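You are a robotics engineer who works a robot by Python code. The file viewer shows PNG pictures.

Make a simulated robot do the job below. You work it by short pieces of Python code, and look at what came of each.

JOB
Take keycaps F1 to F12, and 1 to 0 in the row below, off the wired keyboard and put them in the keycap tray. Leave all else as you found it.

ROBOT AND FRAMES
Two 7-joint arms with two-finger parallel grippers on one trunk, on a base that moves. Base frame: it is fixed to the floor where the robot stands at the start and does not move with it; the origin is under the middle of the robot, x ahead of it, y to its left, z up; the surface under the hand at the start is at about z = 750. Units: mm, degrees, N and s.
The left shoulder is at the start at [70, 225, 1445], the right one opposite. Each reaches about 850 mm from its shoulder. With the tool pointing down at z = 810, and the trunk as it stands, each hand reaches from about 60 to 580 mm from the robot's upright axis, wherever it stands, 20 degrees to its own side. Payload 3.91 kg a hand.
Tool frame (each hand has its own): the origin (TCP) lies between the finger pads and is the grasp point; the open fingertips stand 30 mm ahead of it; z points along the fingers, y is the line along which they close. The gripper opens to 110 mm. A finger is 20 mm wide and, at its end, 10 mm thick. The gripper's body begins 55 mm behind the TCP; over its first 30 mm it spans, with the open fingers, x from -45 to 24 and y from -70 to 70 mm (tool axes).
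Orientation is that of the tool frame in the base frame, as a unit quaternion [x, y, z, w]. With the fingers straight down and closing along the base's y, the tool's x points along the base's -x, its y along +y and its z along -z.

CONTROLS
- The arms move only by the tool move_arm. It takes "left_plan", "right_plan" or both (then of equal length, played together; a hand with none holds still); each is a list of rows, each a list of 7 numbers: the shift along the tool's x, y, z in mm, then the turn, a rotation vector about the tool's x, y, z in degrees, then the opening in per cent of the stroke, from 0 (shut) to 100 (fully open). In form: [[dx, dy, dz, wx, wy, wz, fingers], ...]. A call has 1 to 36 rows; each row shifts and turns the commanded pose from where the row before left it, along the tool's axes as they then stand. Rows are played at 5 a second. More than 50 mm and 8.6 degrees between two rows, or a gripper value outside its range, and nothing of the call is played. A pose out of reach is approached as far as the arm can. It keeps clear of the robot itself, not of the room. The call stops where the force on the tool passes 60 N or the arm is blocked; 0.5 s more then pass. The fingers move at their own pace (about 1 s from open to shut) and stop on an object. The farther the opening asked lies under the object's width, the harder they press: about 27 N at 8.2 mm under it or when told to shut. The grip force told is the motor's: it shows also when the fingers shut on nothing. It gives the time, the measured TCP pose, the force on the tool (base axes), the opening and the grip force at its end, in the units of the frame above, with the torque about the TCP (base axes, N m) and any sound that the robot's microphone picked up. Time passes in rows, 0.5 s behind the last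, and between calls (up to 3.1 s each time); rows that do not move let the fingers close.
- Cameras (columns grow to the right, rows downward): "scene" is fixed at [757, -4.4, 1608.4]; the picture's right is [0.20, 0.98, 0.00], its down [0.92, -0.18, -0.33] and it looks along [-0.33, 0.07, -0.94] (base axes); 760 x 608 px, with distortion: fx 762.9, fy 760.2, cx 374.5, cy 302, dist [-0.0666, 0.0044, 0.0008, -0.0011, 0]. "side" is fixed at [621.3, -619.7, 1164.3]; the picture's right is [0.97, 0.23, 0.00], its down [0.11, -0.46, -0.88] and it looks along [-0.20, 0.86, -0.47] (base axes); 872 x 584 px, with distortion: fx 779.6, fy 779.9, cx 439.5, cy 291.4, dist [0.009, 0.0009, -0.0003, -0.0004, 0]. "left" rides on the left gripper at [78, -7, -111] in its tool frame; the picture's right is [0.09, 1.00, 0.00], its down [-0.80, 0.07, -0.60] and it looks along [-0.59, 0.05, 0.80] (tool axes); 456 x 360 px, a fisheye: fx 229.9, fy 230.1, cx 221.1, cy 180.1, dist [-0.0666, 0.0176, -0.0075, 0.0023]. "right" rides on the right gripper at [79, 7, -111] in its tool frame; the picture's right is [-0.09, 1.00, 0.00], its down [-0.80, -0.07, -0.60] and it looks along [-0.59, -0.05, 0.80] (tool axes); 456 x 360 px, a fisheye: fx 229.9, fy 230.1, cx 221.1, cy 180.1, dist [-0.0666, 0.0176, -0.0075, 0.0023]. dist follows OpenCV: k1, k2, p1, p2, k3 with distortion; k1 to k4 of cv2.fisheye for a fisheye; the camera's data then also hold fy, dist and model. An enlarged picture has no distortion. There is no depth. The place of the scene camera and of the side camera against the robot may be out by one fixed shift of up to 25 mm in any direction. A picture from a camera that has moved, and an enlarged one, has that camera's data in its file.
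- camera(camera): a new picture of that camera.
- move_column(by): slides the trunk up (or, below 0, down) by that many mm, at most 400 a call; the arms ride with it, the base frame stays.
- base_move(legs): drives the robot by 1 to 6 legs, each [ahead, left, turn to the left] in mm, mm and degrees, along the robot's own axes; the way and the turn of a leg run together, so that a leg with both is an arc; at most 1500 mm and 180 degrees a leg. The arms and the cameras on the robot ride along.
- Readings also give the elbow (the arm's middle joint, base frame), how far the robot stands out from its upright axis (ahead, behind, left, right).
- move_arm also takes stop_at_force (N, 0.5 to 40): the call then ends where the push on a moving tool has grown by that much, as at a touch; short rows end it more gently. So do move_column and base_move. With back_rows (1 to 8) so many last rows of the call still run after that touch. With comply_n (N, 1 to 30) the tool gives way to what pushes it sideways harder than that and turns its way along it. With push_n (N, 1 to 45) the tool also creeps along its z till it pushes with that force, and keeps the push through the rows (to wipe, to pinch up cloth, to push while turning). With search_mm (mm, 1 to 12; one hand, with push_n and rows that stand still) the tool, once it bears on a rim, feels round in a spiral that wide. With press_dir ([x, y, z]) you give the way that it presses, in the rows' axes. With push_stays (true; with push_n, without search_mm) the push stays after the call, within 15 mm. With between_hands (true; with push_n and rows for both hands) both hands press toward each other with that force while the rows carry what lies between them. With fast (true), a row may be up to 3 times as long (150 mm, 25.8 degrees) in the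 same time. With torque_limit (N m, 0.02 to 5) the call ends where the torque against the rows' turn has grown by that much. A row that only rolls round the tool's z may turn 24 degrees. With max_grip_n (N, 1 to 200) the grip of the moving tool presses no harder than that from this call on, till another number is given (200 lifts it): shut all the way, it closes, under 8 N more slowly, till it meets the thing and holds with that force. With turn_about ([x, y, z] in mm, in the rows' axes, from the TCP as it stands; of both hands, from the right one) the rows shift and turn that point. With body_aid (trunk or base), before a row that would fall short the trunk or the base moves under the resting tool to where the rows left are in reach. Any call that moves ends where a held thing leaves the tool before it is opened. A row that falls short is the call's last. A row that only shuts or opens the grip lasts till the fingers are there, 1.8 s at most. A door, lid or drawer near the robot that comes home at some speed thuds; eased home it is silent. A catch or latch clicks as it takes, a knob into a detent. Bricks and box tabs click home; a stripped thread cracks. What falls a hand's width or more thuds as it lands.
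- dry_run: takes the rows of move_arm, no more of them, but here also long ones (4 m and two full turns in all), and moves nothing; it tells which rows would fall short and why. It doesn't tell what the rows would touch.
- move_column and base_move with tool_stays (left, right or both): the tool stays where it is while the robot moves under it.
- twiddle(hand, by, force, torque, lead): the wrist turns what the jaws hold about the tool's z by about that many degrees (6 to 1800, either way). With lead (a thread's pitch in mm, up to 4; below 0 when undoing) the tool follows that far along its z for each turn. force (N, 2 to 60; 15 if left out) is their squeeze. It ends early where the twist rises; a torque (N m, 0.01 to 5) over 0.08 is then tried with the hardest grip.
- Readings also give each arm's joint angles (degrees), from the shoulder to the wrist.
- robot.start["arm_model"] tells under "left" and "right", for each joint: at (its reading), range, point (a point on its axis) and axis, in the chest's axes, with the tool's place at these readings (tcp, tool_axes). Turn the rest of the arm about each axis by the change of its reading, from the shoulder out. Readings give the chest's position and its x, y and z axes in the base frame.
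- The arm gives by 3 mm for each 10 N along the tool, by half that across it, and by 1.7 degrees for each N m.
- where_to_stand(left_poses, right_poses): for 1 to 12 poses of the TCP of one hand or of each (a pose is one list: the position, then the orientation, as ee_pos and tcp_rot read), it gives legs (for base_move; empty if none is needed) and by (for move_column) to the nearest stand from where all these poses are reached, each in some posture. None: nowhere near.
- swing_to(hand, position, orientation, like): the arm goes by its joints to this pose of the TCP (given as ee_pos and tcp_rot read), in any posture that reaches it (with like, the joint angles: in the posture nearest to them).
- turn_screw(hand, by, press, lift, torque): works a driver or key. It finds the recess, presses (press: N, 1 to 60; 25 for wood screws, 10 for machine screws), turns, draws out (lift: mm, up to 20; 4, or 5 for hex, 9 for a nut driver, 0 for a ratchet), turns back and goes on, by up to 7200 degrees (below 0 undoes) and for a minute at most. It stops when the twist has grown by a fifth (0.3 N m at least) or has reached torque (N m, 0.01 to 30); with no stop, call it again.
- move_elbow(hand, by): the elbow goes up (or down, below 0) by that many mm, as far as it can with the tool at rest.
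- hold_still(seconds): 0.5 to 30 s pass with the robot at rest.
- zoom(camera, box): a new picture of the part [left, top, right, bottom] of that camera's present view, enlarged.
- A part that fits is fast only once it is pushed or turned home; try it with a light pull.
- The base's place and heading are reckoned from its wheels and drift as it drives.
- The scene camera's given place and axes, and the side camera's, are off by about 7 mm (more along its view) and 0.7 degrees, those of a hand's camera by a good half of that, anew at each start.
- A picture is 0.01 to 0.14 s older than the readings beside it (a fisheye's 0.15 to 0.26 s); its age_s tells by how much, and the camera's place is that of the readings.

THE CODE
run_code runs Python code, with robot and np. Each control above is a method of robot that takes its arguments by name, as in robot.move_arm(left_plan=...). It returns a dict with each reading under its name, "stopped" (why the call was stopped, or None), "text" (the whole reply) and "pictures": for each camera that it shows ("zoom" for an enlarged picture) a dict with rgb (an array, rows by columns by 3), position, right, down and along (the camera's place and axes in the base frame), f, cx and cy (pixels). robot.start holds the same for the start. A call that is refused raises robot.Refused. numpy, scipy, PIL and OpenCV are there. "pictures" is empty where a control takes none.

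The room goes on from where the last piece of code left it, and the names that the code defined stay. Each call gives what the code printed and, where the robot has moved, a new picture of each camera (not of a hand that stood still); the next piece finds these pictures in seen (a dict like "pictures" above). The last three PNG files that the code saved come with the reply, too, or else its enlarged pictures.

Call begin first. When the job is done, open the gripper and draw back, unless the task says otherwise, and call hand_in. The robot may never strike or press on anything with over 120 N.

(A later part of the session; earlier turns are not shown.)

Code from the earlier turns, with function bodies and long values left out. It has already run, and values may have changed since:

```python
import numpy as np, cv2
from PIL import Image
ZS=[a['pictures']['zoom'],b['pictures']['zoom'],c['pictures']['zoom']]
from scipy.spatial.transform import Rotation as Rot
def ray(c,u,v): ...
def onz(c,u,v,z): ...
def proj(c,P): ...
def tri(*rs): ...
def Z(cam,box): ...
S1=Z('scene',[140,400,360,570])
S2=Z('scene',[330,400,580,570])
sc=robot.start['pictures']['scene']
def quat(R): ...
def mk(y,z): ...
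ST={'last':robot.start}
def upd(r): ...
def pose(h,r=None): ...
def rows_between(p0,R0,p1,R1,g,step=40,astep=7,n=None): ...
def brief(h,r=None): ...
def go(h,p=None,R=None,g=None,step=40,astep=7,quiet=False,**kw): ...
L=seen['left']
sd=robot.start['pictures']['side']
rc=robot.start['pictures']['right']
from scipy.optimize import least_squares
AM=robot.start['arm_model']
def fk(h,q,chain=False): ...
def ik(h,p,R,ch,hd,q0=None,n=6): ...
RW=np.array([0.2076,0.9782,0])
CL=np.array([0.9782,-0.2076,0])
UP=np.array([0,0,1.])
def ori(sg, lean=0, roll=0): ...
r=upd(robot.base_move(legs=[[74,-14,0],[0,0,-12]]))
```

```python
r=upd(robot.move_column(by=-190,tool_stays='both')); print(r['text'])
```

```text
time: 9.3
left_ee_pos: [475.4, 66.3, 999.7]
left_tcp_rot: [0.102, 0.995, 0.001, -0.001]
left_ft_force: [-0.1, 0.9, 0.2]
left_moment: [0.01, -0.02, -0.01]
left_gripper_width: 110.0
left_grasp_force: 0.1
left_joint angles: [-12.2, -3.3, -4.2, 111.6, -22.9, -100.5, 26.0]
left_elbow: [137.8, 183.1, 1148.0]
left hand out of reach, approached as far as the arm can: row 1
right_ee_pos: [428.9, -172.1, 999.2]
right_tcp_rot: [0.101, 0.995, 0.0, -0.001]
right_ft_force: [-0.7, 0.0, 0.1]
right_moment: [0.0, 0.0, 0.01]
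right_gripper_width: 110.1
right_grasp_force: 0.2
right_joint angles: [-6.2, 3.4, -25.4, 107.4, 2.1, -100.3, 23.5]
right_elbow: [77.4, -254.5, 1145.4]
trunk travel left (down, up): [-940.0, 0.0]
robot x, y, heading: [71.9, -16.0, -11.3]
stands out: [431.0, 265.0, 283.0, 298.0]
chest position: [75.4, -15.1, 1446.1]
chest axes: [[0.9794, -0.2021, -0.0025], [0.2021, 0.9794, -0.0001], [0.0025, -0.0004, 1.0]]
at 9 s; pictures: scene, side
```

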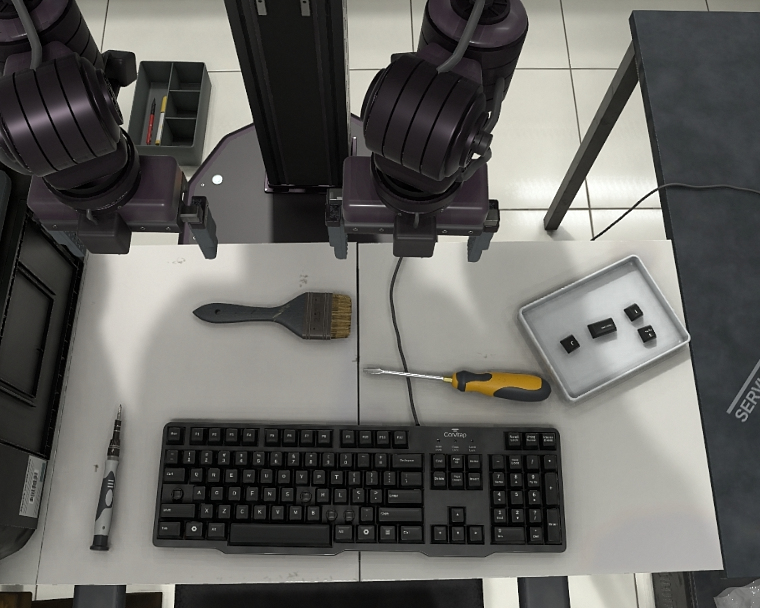

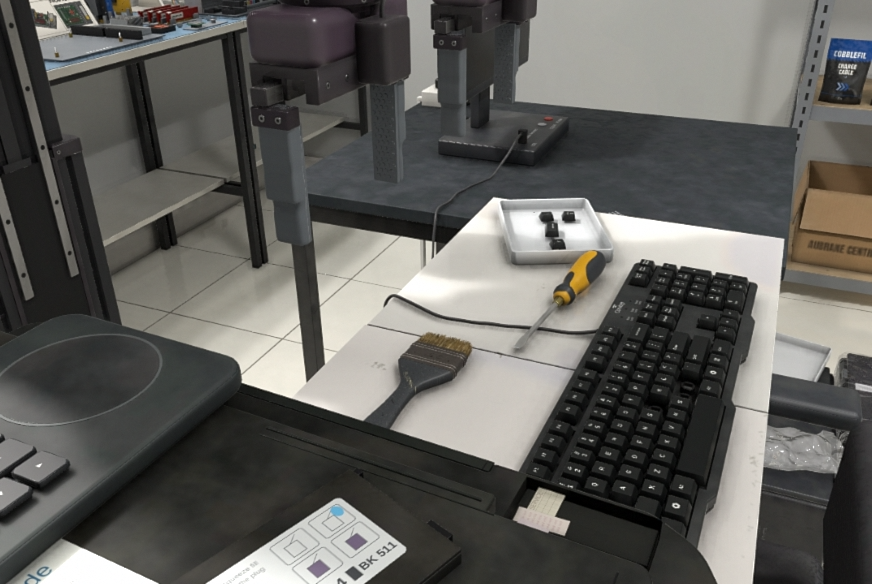

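```python
r=upd(robot.move_column(by=-140)); print(r['text'])
CH=np.array(r['chest position']);HD=-11.6
for dz in (0,-50,-100):
  print('dz',dz)
  for sg in (1,-1):
    for p,le,ro in (((584,-167,778),0,0),((608,-180,778),12,45),((630,49,778),0,0),((645,-14,778),12,45),((545,290,770),0,0),((545,290,770),12,45)):
        R=ori(sg,le,ro);tip=np.array(p);q,e,el=ik('left',tip-30*R[:,2],R,CH+[0,0,dz],HD,n=2)
        print(sg,p,le,ro,q.round(0),round(e,1),el.round(0))
```

```text
time: 11.6
left_ee_pos: [474.4, 67.3, 858.6]
left_tcp_rot: [0.102, 0.995, 0.001, -0.001]
left_ft_force: [0.0, -0.2, 0.4]
left_moment: [-0.01, 0.0, -0.02]
left_gripper_width: 110.0
left_grasp_force: 0.0
left_joint angles: [-12.2, -3.3, -4.0, 111.6, -23.4, -100.4, 26.3]
left_elbow: [137.9, 185.0, 1008.0]
right_ee_pos: [429.4, -170.6, 860.1]
right_tcp_rot: [0.101, 0.995, 0.0, -0.001]
right_ft_force: [-0.1, 0.5, 0.1]
right_moment: [0.05, -0.03, -0.04]
right_gripper_width: 110.1
right_grasp_force: 0.1
right_joint angles: [-6.2, 3.3, -25.3, 107.3, 1.8, -100.3, 23.7]
right_elbow: [80.4, -254.0, 1005.4]
trunk travel left (down, up): [-800.0, 140.0]
robot x, y, heading: [71.9, -16.0, -11.3]
stands out: [430.0, 265.0, 283.0, 298.0]
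chest position: [74.7, -13.6, 1306.2]
chest axes: [[0.9794, -0.2021, -0.0021], [0.2021, 0.9794, -0.0002], [0.0021, -0.0003, 1.0]]
dz 0
1 (584, -167, 778) 0 0 [ 41. -12. -32.  36. -46. -73. -14.] 0.0 [ 371.   81. 1099.]
1 (608, -180, 778) 12 45 [ 38.   7. -41.  42. -53.  -9. -15.] 0.0 [ 382.  176. 1080.]
1 (630, 49, 778) 0 0 [ 22.   2.  -3.  65. -47. -86. -42.] 0.0 [ 316.  177. 1036.]
1 (645, -14, 778) 12 45 [ 39.  24. -41.  41. -63.   4. -19.] 0.0 [ 392.  261. 1100.]
1 (545, 290, 770) 0 0 [  1.   1.  35.  89. -42. -91. -83.] 0.0 [ 211.  203. 1007.]
1 (545, 290, 770) 12 45 [ 30.  58. -59.  48. -63.  40. -29.] 0.0 [ 328.  416. 1163.]
-1 (584, -167, 778) 0 0 [ 30. -16. -26.  48.  -3. -82. 123.] 0.0 [ 324.   72. 1069.]
-1 (608, -180, 778) 12 45 [ 28.  -8.   3.  41. -55. -43. 132.] 0.0 [ 333.  122. 1055.]
-1 (630, 49, 778) 0 0 [ 17.  -3.  -7.  71.   9. -89.  88.] 0.0 [ 288.  156. 1027.]
-1 (645, -14, 778) 12 45 [ 31.  -6.  44.  41. -63. -71. 110.] 0.0 [ 345.  144. 1057.]
-1 (545, 290, 770) 0 0 [  0.   1.  20.  90.  34. -91.  36.] 0.0 [ 207.  199. 1007.]
-1 (545, 290, 770) 12 45 [  26.    2.   68.   62.   18. -111.    8.] 0.0 [ 327.  192. 1041.]
dz -50
1 (584, -167, 778) 0 0 [ 38. -14. -23.  47. -52. -85. -12.] 0.0 [ 358.   79. 1039.]
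1 (608, -180, 778) 12 45 [ 35.  10. -36.  55. -59. -17.  -8.] 0.0 [ 375.  194. 1024.]
1 (630, 49, 778) 0 0 [ 17.  -2.  -6.  79.   0. -97. -84.] 0.0 [288. 160. 976.]
1 (645, -14, 778) 12 45 [ 35.  26. -32.  54. -70.  -4. -13.] 0.0 [ 379.  280. 1044.]
1 (545, 290, 770) 0 0 [  -0.   -2.   30.  100.  -12.  -99. -109.] 0.0 [202. 190. 956.]
1 (545, 290, 770) 12 45 [ 28.  69. -58.  64. -58.  41. -18.] 0.0 [ 307.  448. 1153.]
-1 (584, -167, 778) 0 0 [ 28. -16. -28.  58.   9. -91. 113.] 0.0 [ 315.   71. 1015.]
-1 (608, -180, 778) 12 45 [ 26.  -8.   2.  53. -63. -48. 145.] 0.0 [ 325.  124. 1000.]
-1 (630, 49, 778) 0 0 [ 19.  -1. -13.  77.  29. -97.  73.] 0.0 [296. 161. 979.]
-1 (645, -14, 778) 12 45 [ 34. -17.  60.  56. -65. -90. 107.] 0.0 [ 340.   87. 1022.]
-1 (545, 290, 770) 0 0 [ -2.   5.  17.  98.  31. -99.  42.] 0.0 [202. 221. 958.]
-1 (545, 290, 770) 12 45 [  28.   -4.   73.   75.   -0. -115.   24.] 12.5 [329. 162. 994.]
dz -100
1 (584, -167, 778) 0 0 [ 29. -16. -28.  66.   6. -98. -64.] 0.0 [318.  74. 965.]
1 (608, -180, 778) 12 45 [ 42.  18. -49.  66. -58. -10.   9.] 0.0 [ 400.  228. 1000.]
1 (630, 49, 778) 0 0 [  19.   -0.  -11.   85.   14. -104.  -93.] 0.0 [298. 166. 929.]
1 (645, -14, 778) 12 45 [ 43.  38. -50.  68. -62.   8.   5.] 0.0 [ 394.  326. 1035.]
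1 (545, 290, 770) 0 0 [  -0.    1.   26.  106.    2. -107. -118.] 0.0 [205. 203. 907.]
1 (545, 290, 770) 12 45 [ 35.  78. -66.  76. -52.  43.  -8.] 0.0 [ 295.  467. 1146.]
-1 (584, -167, 778) 0 0 [ 30. -16. -32.  64.  24. -98. 101.] 0.0 [321.  70. 969.]
-1 (608, -180, 778) 12 45 [ 27.  -9.   4.  61. -72. -52. 156.] 0.0 [325. 119. 951.]
-1 (630, 49, 778) 0 0 [  20.    2.  -15.   84.   26. -105.   78.] 0.0 [305. 173. 932.]
-1 (645, -14, 778) 12 45 [  34.  -23.   34.   70.   57. -102.    9.] 0.0 [330.  55. 983.]
-1 (545, 290, 770) 0 0 [  -2.    7.   18.  105.   23. -107.   49.] 0.0 [204. 231. 909.]
-1 (545, 290, 770) 12 45 [  28.  -10.   71.   88.   -0. -115.   26.] 38.5 [322. 132. 946.]
at 12 s; pictures: scene, right, left, side
```

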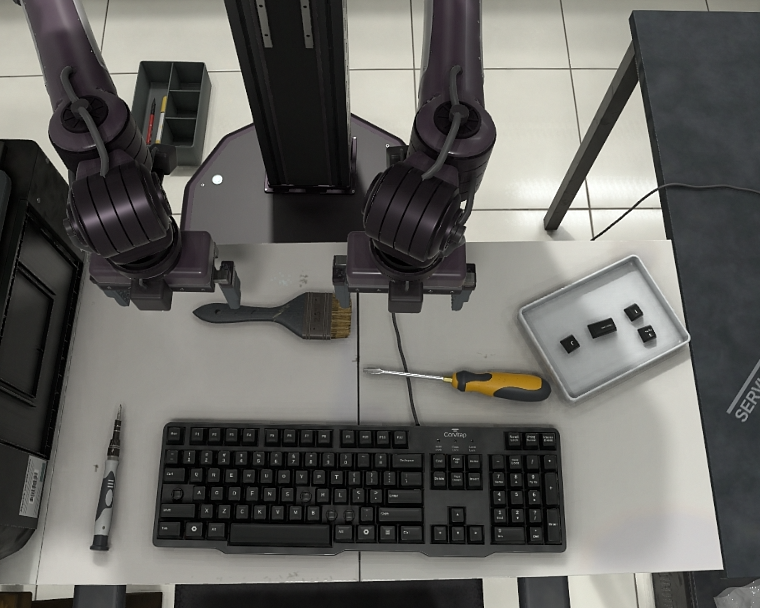

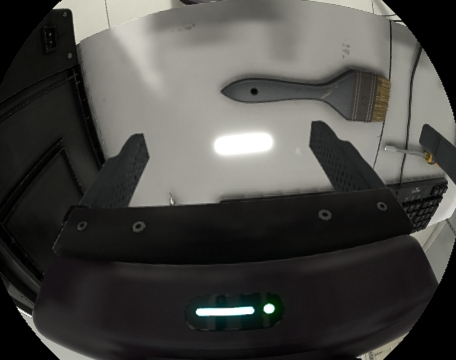

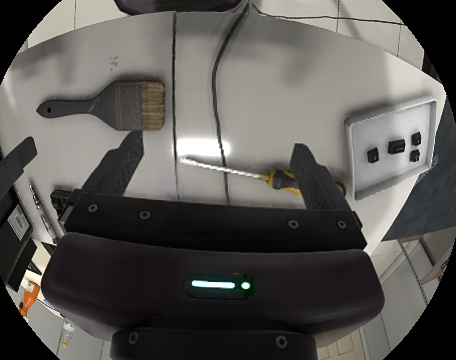

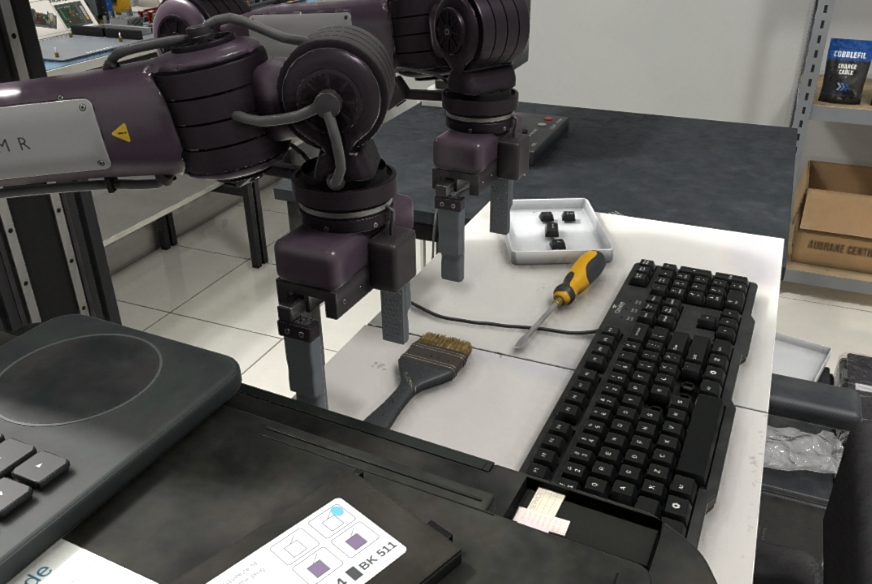

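```python
r=upd(robot.move_column(by=-25))
R0=ori(-1)
go('left',[560,80,870],R0,g=16)
go('left',[628,45,860],R0)
print(ST['last']['text'])
Image.fromarray(Z('left',[150,60,310,200])['rgb']).save('a.png')
Image.fromarray(Z('side',[540,230,700,390])['rgb']).save('b.png')
```

```text
left t 15.5 p [561.1, 80.0, 868.5] F [-1.0, 0.1, 0.3] M [-0.04, 0.02, 0.0] w 17.6 g 0.0 stop None
left t 16.3 p [628.5, 45.2, 857.6] F [-0.5, 0.0, -0.8] M [0.0, 0.01, -0.04] w 17.6 g 0.0 stop None
time: 16.3
left_ee_pos: [628.5, 45.2, 857.6]
left_tcp_rot: [-0.629, 0.777, 0.004, 0.001]
left_ft_force: [-0.5, 0.0, -0.8]
left_moment: [0.0, 0.01, -0.04]
left_gripper_width: 17.6
left_grasp_force: 0.0
left_joint angles: [17.2, -0.2, -11.2, 84.1, 13.7, -101.4, 86.9]
left_elbow: [289.9, 168.2, 1002.9]
right_ee_pos: [428.3, -170.5, 833.3]
right_tcp_rot: [0.101, 0.995, 0.0, -0.001]
right_ft_force: [0.9, -0.3, -0.6]
right_moment: [-0.03, 0.03, 0.0]
right_gripper_width: 110.1
right_grasp_force: 0.1
right_joint angles: [-6.4, 3.5, -25.4, 107.6, 2.0, -100.1, 23.7]
right_elbow: [79.0, -254.9, 982.9]
left joints allow a turn about the tool's z of: [80.0, -130.0]
trunk travel left (down, up): [-775.0, 165.0]
robot x, y, heading: [71.9, -16.0, -11.3]
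stands out: [589.0, 265.0, 280.0, 299.0]
chest position: [76.3, -15.0, 1281.1]
chest axes: [[0.9794, -0.202, -0.0036], [0.202, 0.9794, -0.0001], [0.0035, -0.0007, 1.0]]
at 16 s; pictures: scene, right, left, side, a.png, b.png
```

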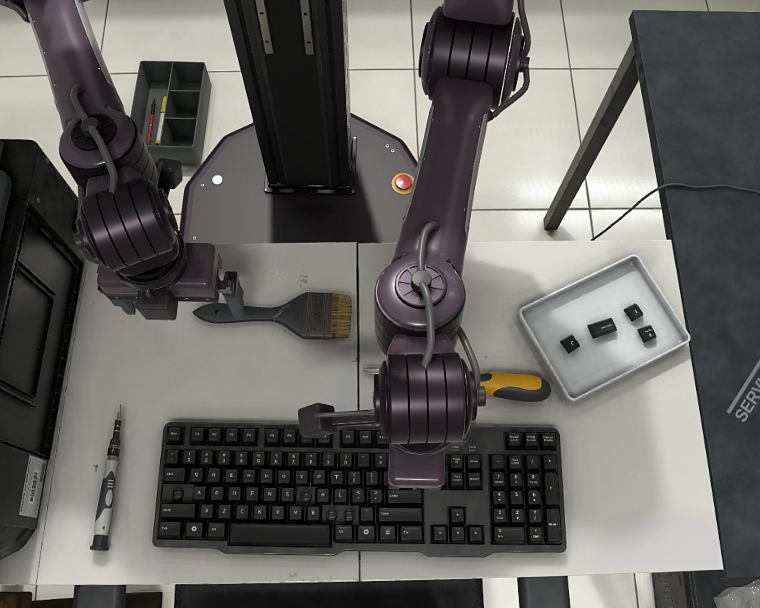

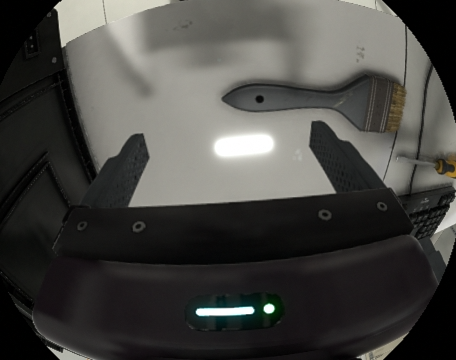

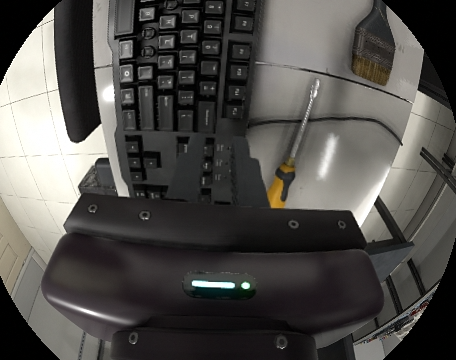

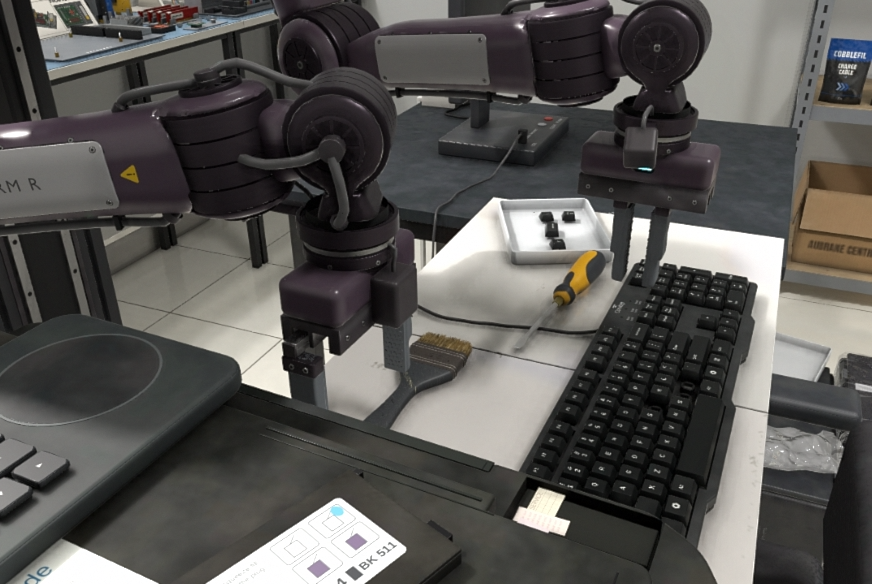

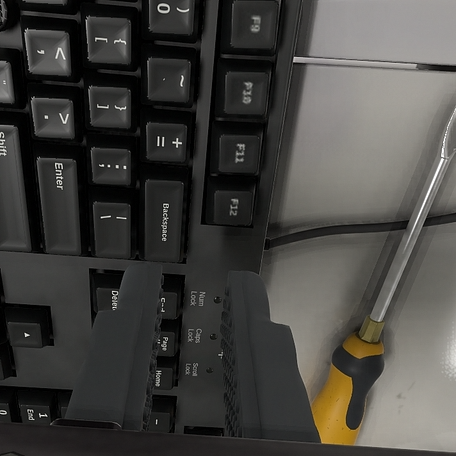

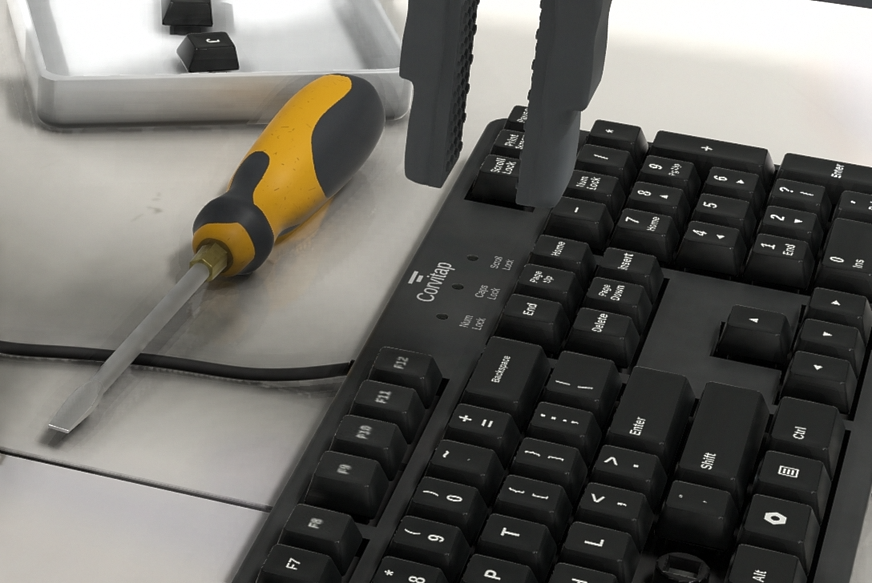

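```python
CAL=[]
def snap(h='left',box=(130,10,300,170)):
    r=upd(robot.hold_still(seconds=0.5))
    z=Z(h,box); p,R=pose(h)
    return dict(cam=z,p=p,R=R)
def yawed(R,a): return Rot.from_euler('z',a,degrees=True).as_matrix()@R
CAL.append(snap())
go('right',[400,-190,880],quiet=True)
for p,R in (([628,45,825],R0),([612,-30,825],R0),([650,-40,850],yawed(R0,-25)),([600,-20,850],yawed(R0,20)),([612,-20,825],ori(-1,0,30)),([600,-80,825],ori(-1,12,40)),([610,-10,835],ori(-1,20,0)),([628,45,825],R0)):
    go('left',p,R); CAL.append(snap())
Image.fromarray(np.vstack([np.hstack([c['cam']['rgb'] for c in CAL[i:i+3]]) for i in (0,3,6)])).save('a.png')
print({x:y for x,y in CAL[0]['cam'].items() if x!='rgb'})
```

```text
left t 18.9 p [629.1, 44.8, 827.0] F [0.5, 0.1, -0.2] M [0.01, 0.01, 0.03] w 17.6 g 0.1 stop None
left t 20.4 p [610.3, -29.2, 824.7] F [0.0, -0.6, 0.1] M [0.01, -0.02, 0.02] w 17.6 g 0.0 stop None
left t 22.3 p [649.5, -40.4, 851.9] F [0.0, -0.2, -0.5] M [0.01, 0.0, 0.01] w 17.6 g 0.0 stop None
left t 24.5 p [602.7, -20.2, 847.4] F [0.0, -0.2, 0.2] M [-0.02, 0.01, -0.01] w 17.6 g 0.1 stop None
left t 26.2 p [604.2, -20.1, 843.1] F [1.5, -0.6, 0.3] M [0.01, 0.01, -0.01] w 17.6 g 0.0 stop None
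left t 27.0 p [604.2, -20.1, 843.2] F [-0.5, 0.6, 0.4] M [-0.04, 0.01, 0.01] w 17.6 g 0.1 stop None
left t 28.8 p [610.3, -9.6, 834.9] F [-0.6, 0.1, 0.4] M [-0.01, -0.01, -0.03] w 17.6 g 0.0 stop None
left t 30.3 p [629.1, 45.7, 825.2] F [0.3, 1.1, 0.1] M [-0.03, 0.0, 0.0] w 17.6 g 0.1 stop None
{'position': array([618.6, -35. , 969.3]), 'right': array([-0.99,  0.12, -0.  ]), 'down': array([0.1, 0.8, 0.6]), 'along': array([ 0.07,  0.59, -0.8 ]), 'f': 435.3, 'cx': 247.1, 'cy': 467.9, 'age_s': 0.205}
at 31 s; pictures: scene, right, left, side, a.png
```

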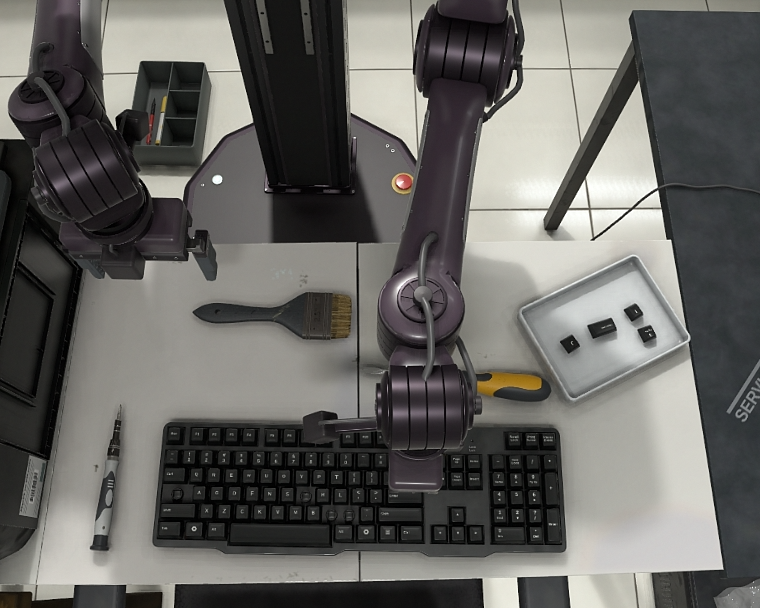

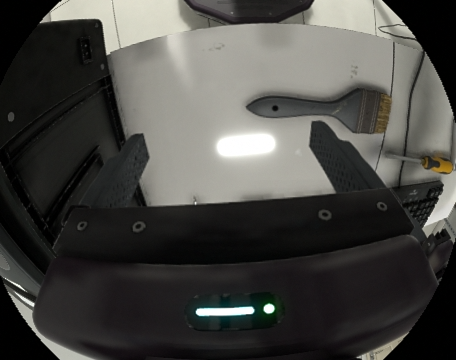

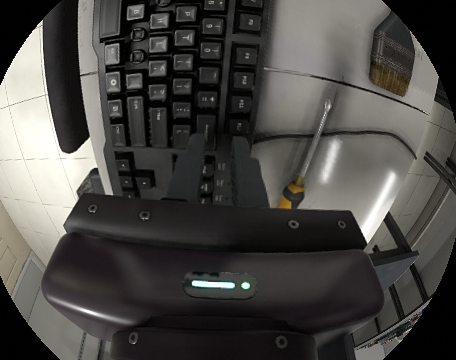

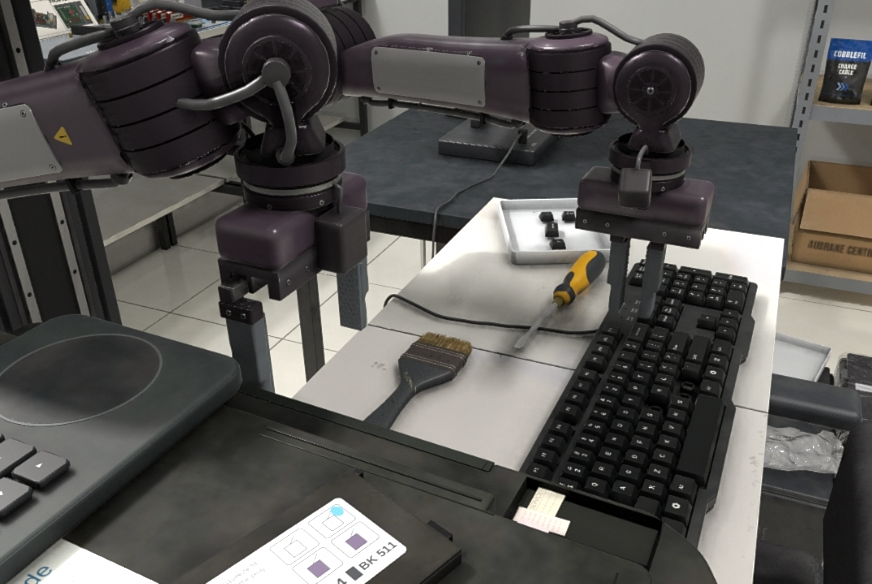

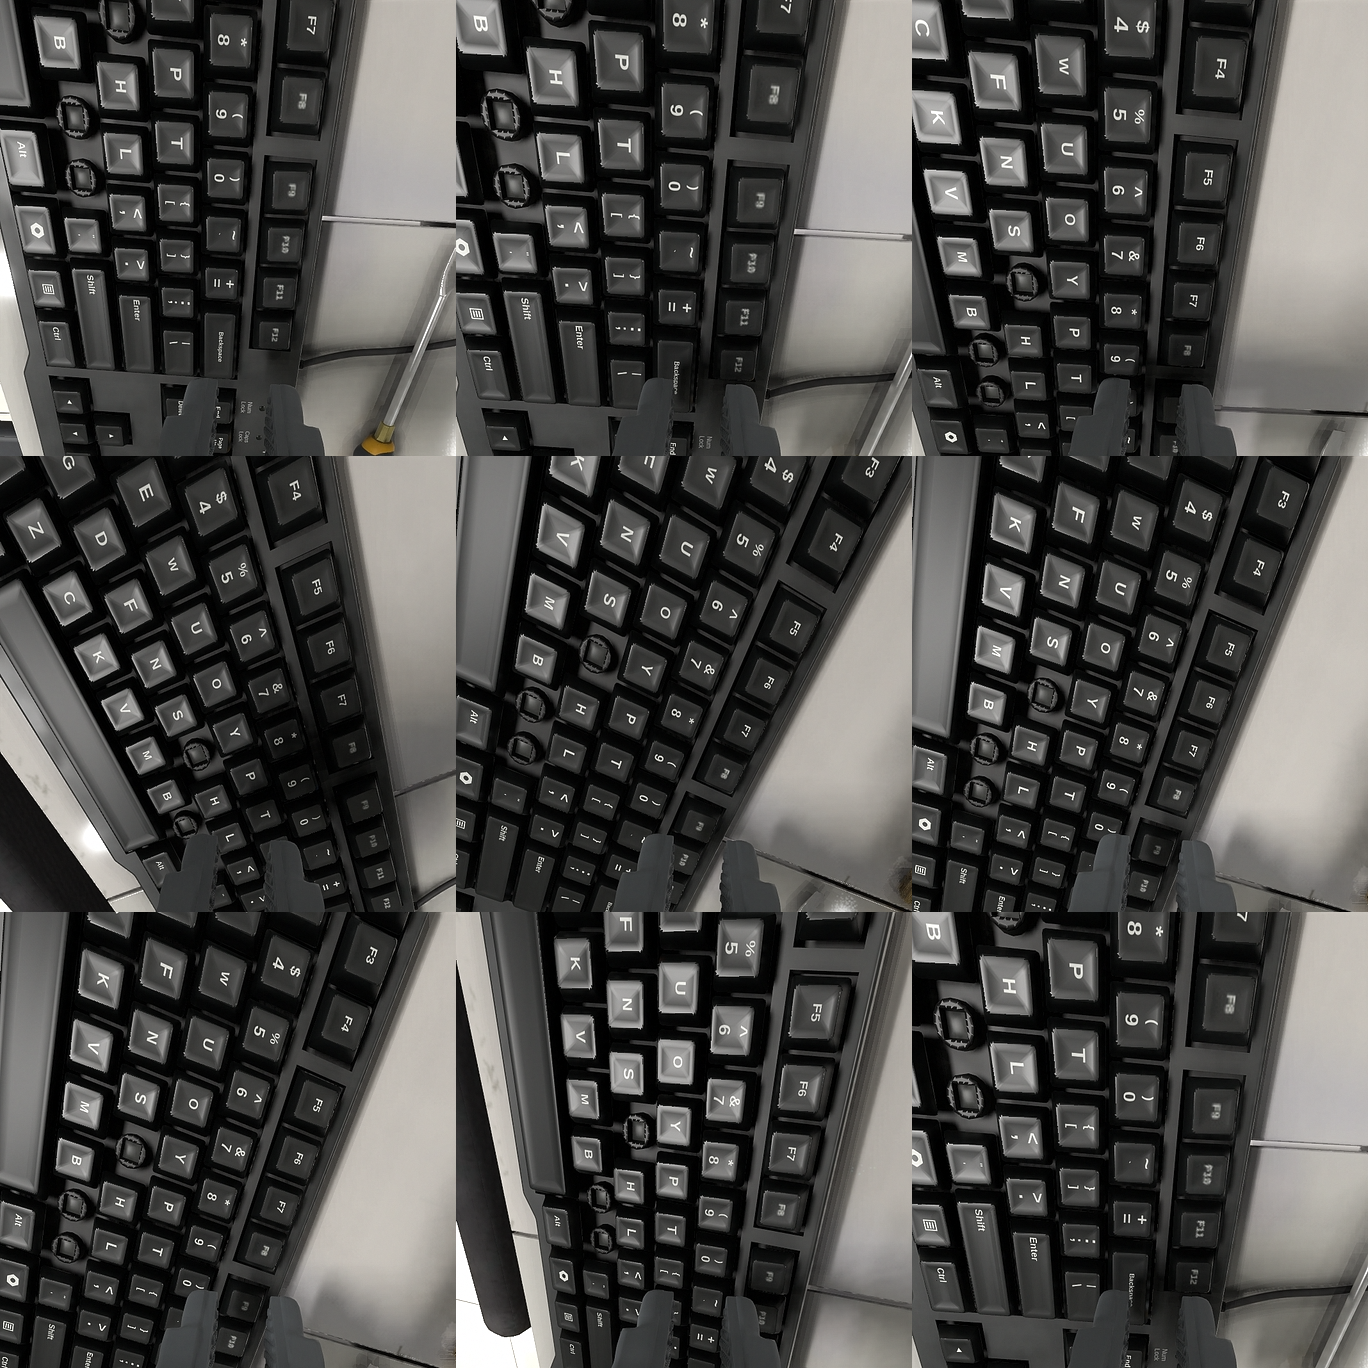

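```python
O0=np.array([584.5,-167.1,779.0])   # near F1, nominal scene frame
RES=0.125
U0,U1,V0,V1=-45,260,-20,110
def ortho(cam,O,z=0,ax=(RW,CL,UP),rng=(U0,U1,V0,V1),res=RES):
    us=np.arange(rng[0],rng[1],res);vs=np.arange(rng[2],rng[3],res)
    uu,vv=np.meshgrid(us,vs)
    P=O+uu.reshape(-1,1)*ax[0]+vv.reshape(-1,1)*ax[1]+z*ax[2]
    px=proj(cam,P).astype(np.float32).reshape(*uu.shape,2)
    img=cv2.remap(cam['rgb'],px[...,0],px[...,1],cv2.INTER_CUBIC,borderValue=0)
    h,w=cam['rgb'].shape[:2]
    ok=(px[...,0]>1)&(px[...,0]<w-2)&(px[...,1]>1)&(px[...,1]<h-2)
    return img,ok
i1,k1=ortho(S1,O0);i2,k2=ortho(S2,O0)
REF=np.where(k1[...,None],i1,i2)
v=np.clip((REF/255.)**0.6*255,0,255).astype(np.uint8)
for u in range(-40,260,20): cv2.line(v,(int((u-U0)/RES),0),(int((u-U0)/RES),25),(255,0,0),2)
for w in range(-20,110,10): cv2.line(v,(0,int((w-V0)/RES)),(25,int((w-V0)/RES)),(255,0,0),2)
Image.fromarray(v[:720,:1300]).save('a.png');Image.fromarray(v[:720,1140:]).save('b.png')
```

```text
at 31 s; pictures: a.png, b.png
```

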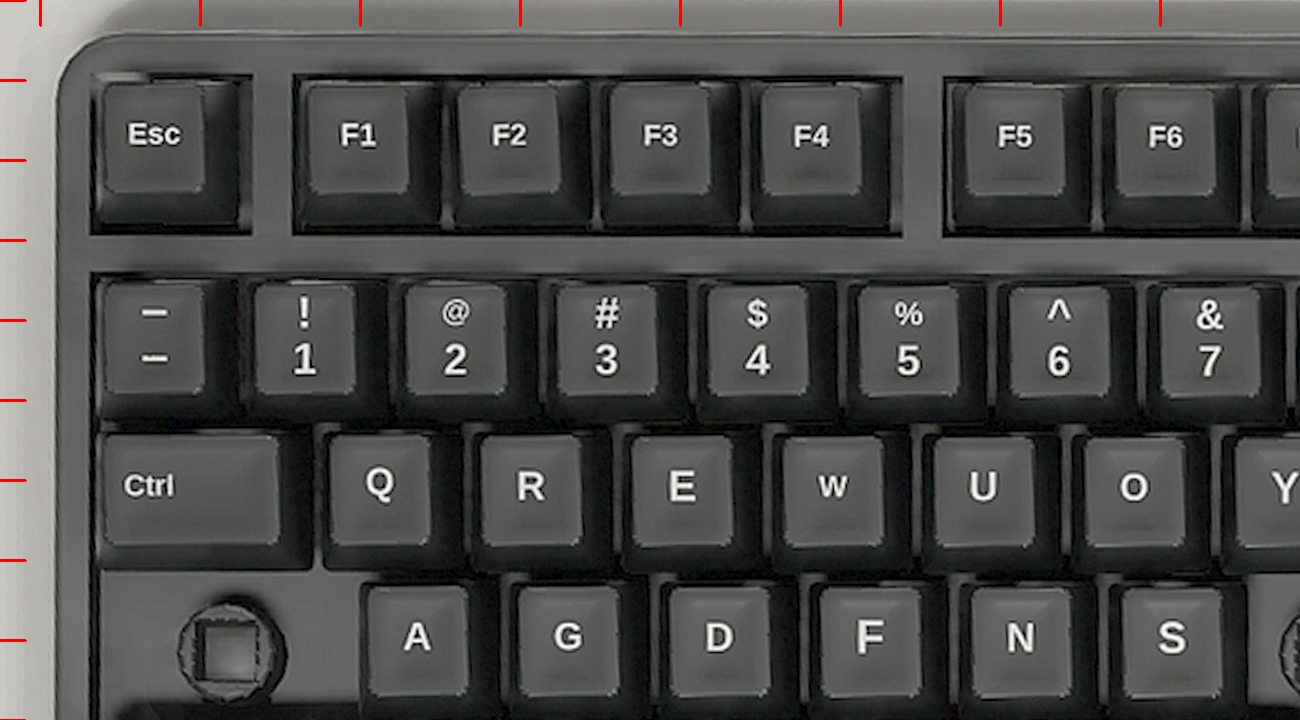

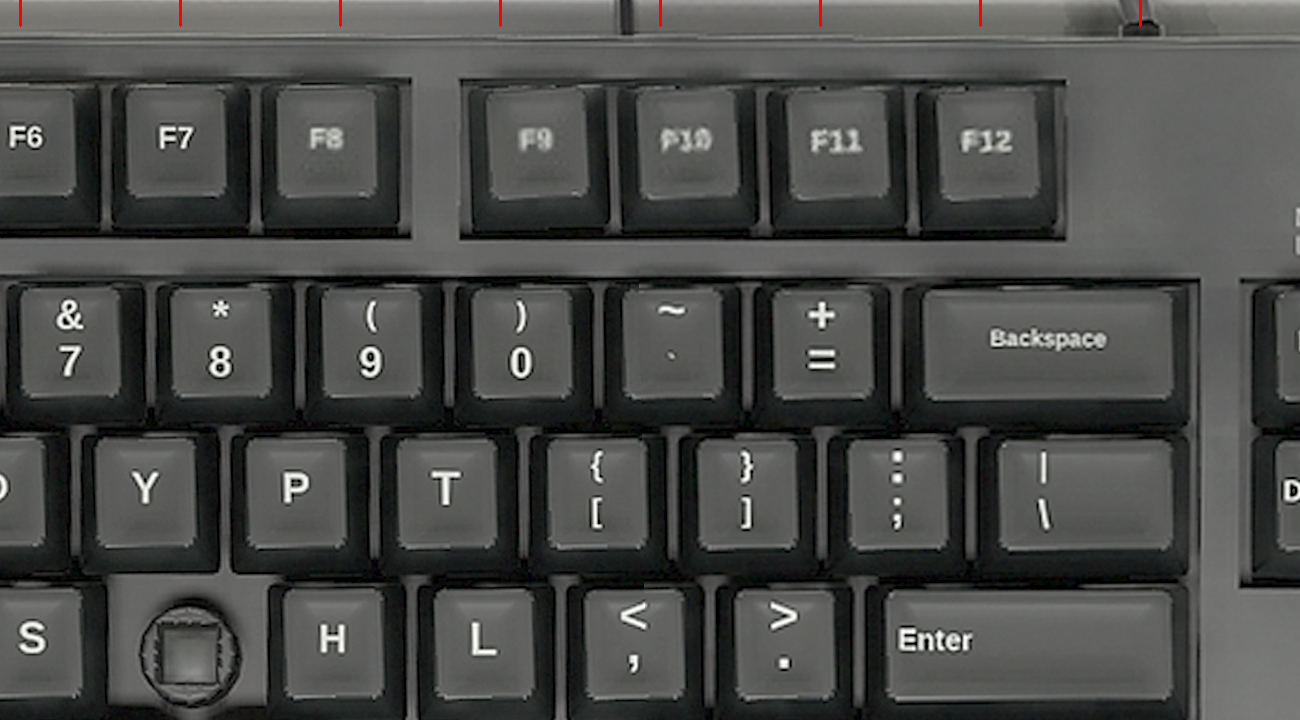

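```python
PIT=18.85
KEY={}
for i,px in enumerate([358,509,660,811,1015,1166,1140+176,1140+326,1140+536,1140+686,1140+836,1140+987]):
    KEY['F%d'%(i+1)]=(px*RES+U0,-2.75+0.0027*(px*RES+U0))
for i,n in enumerate(['`','1','2','3','4','5','6','7','8','9','0','-','=']):
    u=-6.9+(i-1)*18.84;KEY[n]=(u,22.4+0.0027*u)
KEY['Esc']=(-25.7,-2.8)
for i,n in enumerate(['Q','R','E','W','U','O','Y','P','T','[',']',';']):
    u=2.5+i*18.84;KEY[n]=(u,41.3+0.0027*u)
for i,n in enumerate(['A','G','D','F','N','S',None,'H','L',',','.']):
    u=7.2+i*18.84
    if n:KEY[n]=(u,60.1+0.0027*u)
for i,n in enumerate(['X','Z','C','K','V','M','B']):
    u=16.6+i*18.84;KEY[n]=(u,79+0.0027*u)
def feat(img):
    g=cv2.cvtColor(img,cv2.COLOR_RGB2GRAY).astype(np.float32)
    return np.clip(cv2.GaussianBlur(g,(0,0),1.5)-cv2.GaussianBlur(g,(0,0),7),-10,None)
FREF=feat(REF)
def tmpl(k,hw=(38,46)):
    u,v=KEY[k];x=int(round((u-U0)/RES));y=int(round((v-V0)/RES))
    return FREF[y-hw[1]:y+hw[1]+1,x-hw[0]:x+hw[0]+1],x,y,hw
def match(cam,O,ax=(RW,CL,UP),srch=14,keys=None,thr=0.62,loc=2.5):
    img,ok=ortho(cam,O,ax=ax);F=feat(img);s=int(srch/RES);maps={}
    Fp=cv2.copyMakeBorder(F,s+50,s+50,s+50,s+50,cv2.BORDER_CONSTANT,value=0)
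    for k in (keys or KEY):
        T,x,y,hw=tmpl(k)
        if not ok[y-hw[1]:y+hw[1],x-hw[0]:x+hw[0]].all(): continue
        W=Fp[y+50-hw[1]:y+50+hw[1]+2*s+1,x+50-hw[0]:x+50+hw[0]+2*s+1]
        maps[k]=cv2.matchTemplate(W,T,cv2.TM_CCOEFF_NORMED)
    tot=sum(cv2.dilate(np.clip(m,0,1)**3,np.ones((13,13))) for m in maps.values())
    gy,gx=np.unravel_index(np.argmax(cv2.GaussianBlur(tot,(0,0),3)),tot.shape)
    out={};l=int(loc/RES)
    for k,m in maps.items():
        y0,x0=max(1,gy-l),max(1,gx-l);sub=m[y0:min(gy+l,m.shape[0]-1),x0:min(gx+l,m.shape[1]-1)]
        iy,ix=np.unravel_index(np.argmax(sub),sub.shape);iy+=y0;ix+=x0
        if m[iy,ix]<thr: continue
        dx=0.5*(m[iy,ix-1]-m[iy,ix+1])/(m[iy,ix-1]-2*m[iy,ix]+m[iy,ix+1]-1e-9);dy=0.5*(m[iy-1,ix]-m[iy+1,ix])/(m[iy-1,ix]-2*m[iy,ix]+m[iy+1,ix]-1e-9)
        if abs(dx)>1 or abs(dy)>1: continue
        u=KEY[k][0]+(ix+dx-s)*RES;v=KEY[k][1]+(iy+dy-s)*RES
        out[k]=proj(cam,O+u*ax[0]+v*ax[1])[0]
    return out,((gx-s)*RES,(gy-s)*RES)
for c in CAL:
    c['m'],sh=match(c['cam'],O0);print(sh,len(c['m']),list(c['m']))
SIDE=[]
for z in ZS[:2]:
    m,sh=match(z,O0,thr=0.55,loc=4);print('side',sh,len(m));SIDE.append((z,m))
```

```text
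(np.float64(-14.0), np.float64(-9.125)) 4 ['F7', '8', 'H', 'B']
(np.float64(-13.25), np.float64(-9.0)) 7 ['F8', '8', '9', 'P', 'T', 'H', 'L']
(np.float64(-14.0), np.float64(-9.125)) 4 ['F4', '4', 'W', 'F']
(np.float64(-14.0), np.float64(-9.625)) 2 ['G', 'Z']
(np.float64(-13.125), np.float64(-8.75)) 17 ['F3', 'F4', 'F5', 'F6', '4', '5', '6', '7', 'W', 'U', 'O', 'Y', 'N', 'S', 'V', 'M', 'B']
(np.float64(-12.75), np.float64(-8.75)) 18 ['F3', 'F4', 'F5', 'F6', '4', '5', '6', '7', 'W', 'U', 'O', 'Y', 'F', 'N', 'S', 'K', 'V', 'B']
(np.float64(-12.75), np.float64(-8.75)) 19 ['F3', 'F4', 'F5', 'F6', '4', '5', '6', '7', 'W', 'U', 'O', 'Y', 'F', 'N', 'S', 'K', 'V', 'M', 'B']
(np.float64(-13.125), np.float64(-8.875)) 6 ['F5', 'F6', '5', '6', '7', 'F']
(np.float64(-13.375), np.float64(-9.625)) 7 ['F8', '8', '9', 'P', 'T', 'H', 'L']
side (np.float64(0.5), np.float64(5.5)) 40
side (np.float64(1.375), np.float64(4.625)) 20
at 31 s; pictures: none, as the robot has not moved
```

```python
def kframe(x):
    # x: origin(3), rotvec deg(3), scale
    R=Rot.from_rotvec(x[3:6],degrees=True).as_matrix();s=x[6] if len(x)>6 else 1
    return np.array(x[:3]),(R@RW*s,R@CL*s,R@UP)
def fixcam(cam,d):
    # d: shift in camera axes(3), rotvec deg in camera axes(3)
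    A=np.stack([cam['right'],cam['down'],cam['along']],1);c=dict(cam)
    B=A@Rot.from_rotvec(d[3:6],degrees=True).as_matrix()
    c['position']=np.array(cam['position'])+A@d[:3];c['right'],c['down'],c['along']=B.T
    return c
def kp(x,k):
    O,ax=kframe(x);return O+KEY[k][0]*ax[0]+KEY[k][1]*ax[1]
def solve(CAL,x0,d0):
    n=len(CAL)
    def f(y):
        x=y[:7];d=y[7:13];r=[d[:3]/4,d[3:]/0.5,[(x[6]-1)/0.01]]
        for i,c in enumerate(CAL):
            e=y[13+6*i:19+6*i];ks=list(c['m'])
            cam=fixcam(fixcam(c['cam'],d),e)
            r+= [((proj(cam,[kp(x,k) for k in ks])-np.array([c['m'][k] for k in ks]))/0.7).ravel(),e[:3]/0.25,e[3:]/0.08]
        return np.concatenate(r)
    o=least_squares(f,np.r_[x0,d0,np.zeros(6*n)],loss='soft_l1')
    return o.x[:7],o.x[7:13],o.x[13:].reshape(-1,6),np.sqrt(np.mean(o.fun**2))
X=np.r_[O0-15*RW-9*CL,0,0,0,1];D=np.zeros(6)
for it in range(3):
    O,ax=kframe(X)
    for c in CAL: c['m'],sh=match(fixcam(c['cam'],D),O,ax,srch=8,loc=5 if it==0 else 1.5)
    X,D,E,rms=solve(CAL,X,D);print([len(c['m']) for c in CAL],X,X[6],D,rms)
print(E)
Image.fromarray(Z('left',[185,105,265,185])['rgb']).resize((912,912),Image.BICUBIC).save('a.png')
```

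```text
[20, 18, 24, 37, 32, 32, 33, 22, 18] [ 570.43 -178.7   774.07    0.3     0.34    0.51    1.  ] 1.0009832657615079 [ 3.13  2.72 -2.02  0.19 -0.    0.3 ] 0.4304240711903552
[21, 18, 26, 37, 32, 34, 34, 27, 18] [ 570.52 -178.75  774.11    0.29    0.3     0.54    1.  ] 1.0008361857643315 [ 3.18  2.62 -2.07  0.17 -0.01  0.27] 0.40722742083750996
[21, 18, 26, 37, 32, 34, 34, 27, 18] [ 570.5  -178.76  774.1     0.29    0.3     0.54    1.  ] 1.000873028470609 [ 3.2   2.62 -2.07  0.17 -0.01  0.27] 0.40767850909333186
[[-0.11  0.09  0.54 -0.14 -0.   -0.06]
 [ 0.25 -0.1  -0.    0.03  0.08  0.01]
 [-0.74  0.26 -0.01 -0.07 -0.07 -0.07]
 [-0.04 -0.12  0.7   0.   -0.09  0.12]
 [-0.06 -0.46  0.91  0.03  0.02 -0.05]
 [ 0.14  0.02 -0.25  0.03  0.03  0.03]
 [ 0.13  0.03 -0.29  0.02  0.02  0.03]
 [ 0.09  0.04 -1.22  0.03 -0.    0.05]
 [-0.07  0.09 -0.1  -0.01 -0.01 -0.02]]
at 31 s; pictures: a.png
```

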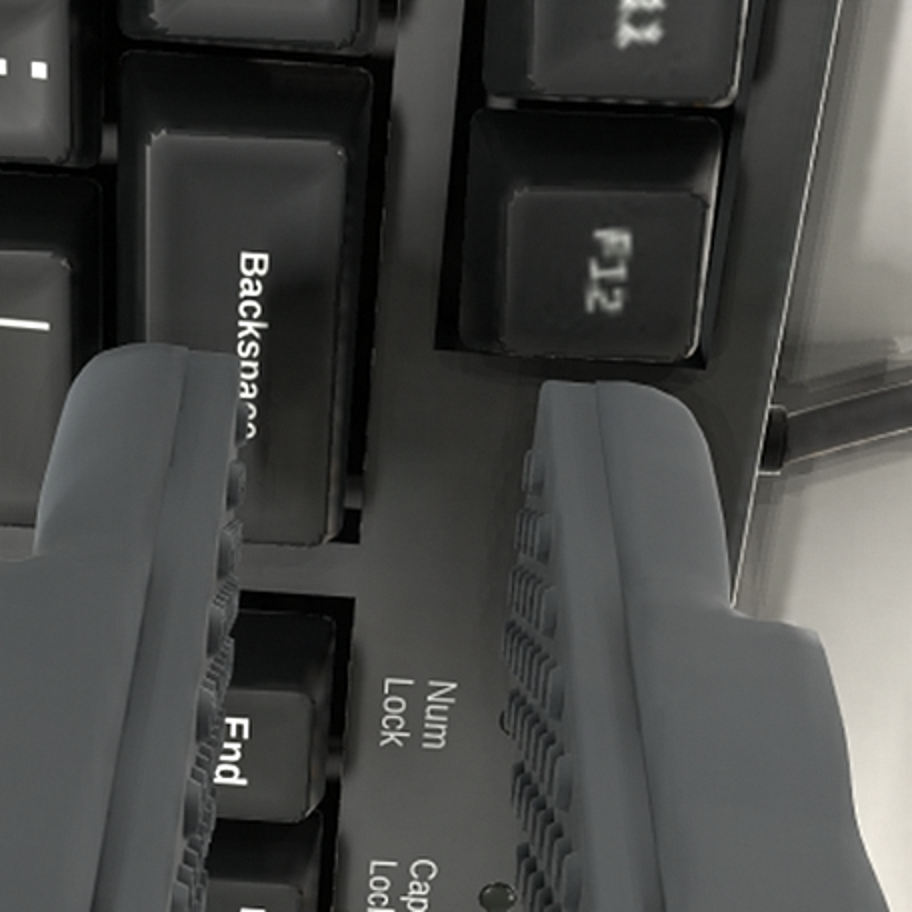

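```python
z=Z('left',[185,105,265,185]);p,R=pose('left');w=ST['last']['left_gripper_width']
for cam,n in ((z,'nom'),(fixcam(z,D),'fix')):
    print(n,2*proj(cam,[p+R@np.array([x,s*w/2,30]) for s in (-1,1) for x in (10,8)]).round(1).ravel())
    for uv in ((238,352),(543,381)):
        o,d=ray(cam,uv[0]/2,uv[1]/2);o=R.T@(o-p);d=R.T@d;print('  tool pt at z=30',o+d*(30-o[2])/d[2])
def KP(u,v,h=0,x=None):
    O,ax=kframe(X if x is None else x);return O+u*ax[0]+v*ax[1]+h*ax[2]
def toK(p,x=None):
    O,ax=kframe(X if x is None else x);return np.linalg.solve(np.stack(ax,1),np.array(p)-O)
def kori(sg=-1,lean=0,roll=0):
    return Rot.from_euler('z',X[5],degrees=True).as_matrix()@ori(sg,lean,roll)
_go=go
def go(h,p=None,R=None,g=None,step=40,astep=7,quiet=False,**kw):
    r=_go(h,p,R,g,step,astep,quiet,**kw)
    for l in r['text'].split('\n'):
        if any(s in l.lower() for s in ('reach','sound','heard','short','click','thud','slip','left the')): print('  !!',l)
    return r
R0=kori()
go('left',KP(262,-1,48),R0,g=3)
go('left',KP(262,-1,32),R0)
r=go('left',KP(262,-1,16),R0,step=1,stop_at_force=3);print(r['text']);print(toK(pose('left')[0]))
```

```text
nom [298.8 404.6 296.8 433.8 580.4 427.  576.4 455.6]
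  tool pt at z=30 [ 13.21 -12.7   30.  ]
  tool pt at z=30 [12.9   6.12 30.  ]
fix [247.8 377.4 246.4 406.4 525.8 398.2 522.4 426.8]
  tool pt at z=30 [11.68 -9.46 30.  ]
  tool pt at z=30 [11.27  9.77 30.  ]
left t 31.6 p [623.9, 76.8, 822.4] F [0.7, 0.0, 0.0] M [0.01, 0.0, 0.01] w 3.5 g 0.2 stop None
left t 32.1 p [620.9, 79.5, 806.9] F [0.0, 0.7, -0.4] M [-0.01, -0.01, -0.01] w 3.5 g 0.1 stop None
left t 35.4 p [620.2, 79.3, 796.9] F [0.4, 0.4, -1.0] M [0.01, -0.01, 0.01] w 3.5 g 0.1 stop stopped in row 14 (left hand): the force on the tool changed by as much as was asked; the commanded pose now lies on the row's line, as far along as the tool got
time: 35.4
left_ee_pos: [620.2, 79.3, 796.9]
left_tcp_rot: [-0.632, 0.775, 0.0, 0.0]
left_ft_force: [0.4, 0.4, -1.0]
left_moment: [0.01, -0.01, 0.01]
left_gripper_width: 3.5
left_grasp_force: 0.1
left_joint angles: [12.9, -0.6, -5.3, 79.8, 11.3, -92.5, 84.2]
left_elbow: [269.1, 169.4, 989.0]
right_ee_pos: [400.8, -189.8, 880.8]
right_tcp_rot: [0.101, 0.995, 0.0, -0.001]
right_ft_force: [-0.3, -0.7, -0.5]
right_moment: [-0.01, 0.03, -0.02]
right_gripper_width: 110.1
right_grasp_force: 0.0
right_joint angles: [-12.6, -2.8, -15.1, 118.8, -19.1, -108.2, 32.4]
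right_elbow: [52.0, -219.7, 985.8]
left joints allow a turn about the tool's z of: [340.0, -150.0]
trunk travel left (down, up): [-774.0, 166.0]
robot x, y, heading: [71.9, -16.0, -11.3]
stands out: [574.0, 265.0, 281.0, 282.0]
chest position: [74.5, -13.1, 1279.3]
chest axes: [[0.9794, -0.2021, -0.0029], [0.2021, 0.9794, -0.0003], [0.0029, -0.0003, 1.0]]
stopped in row 14 (left hand): the force on the tool changed by as much as was asked; the commanded pose now lies on the row's line, as far along as the tool got
[262.65  -2.63  21.76]
at 35 s; pictures: scene, left, side, 070_zoom.png
```

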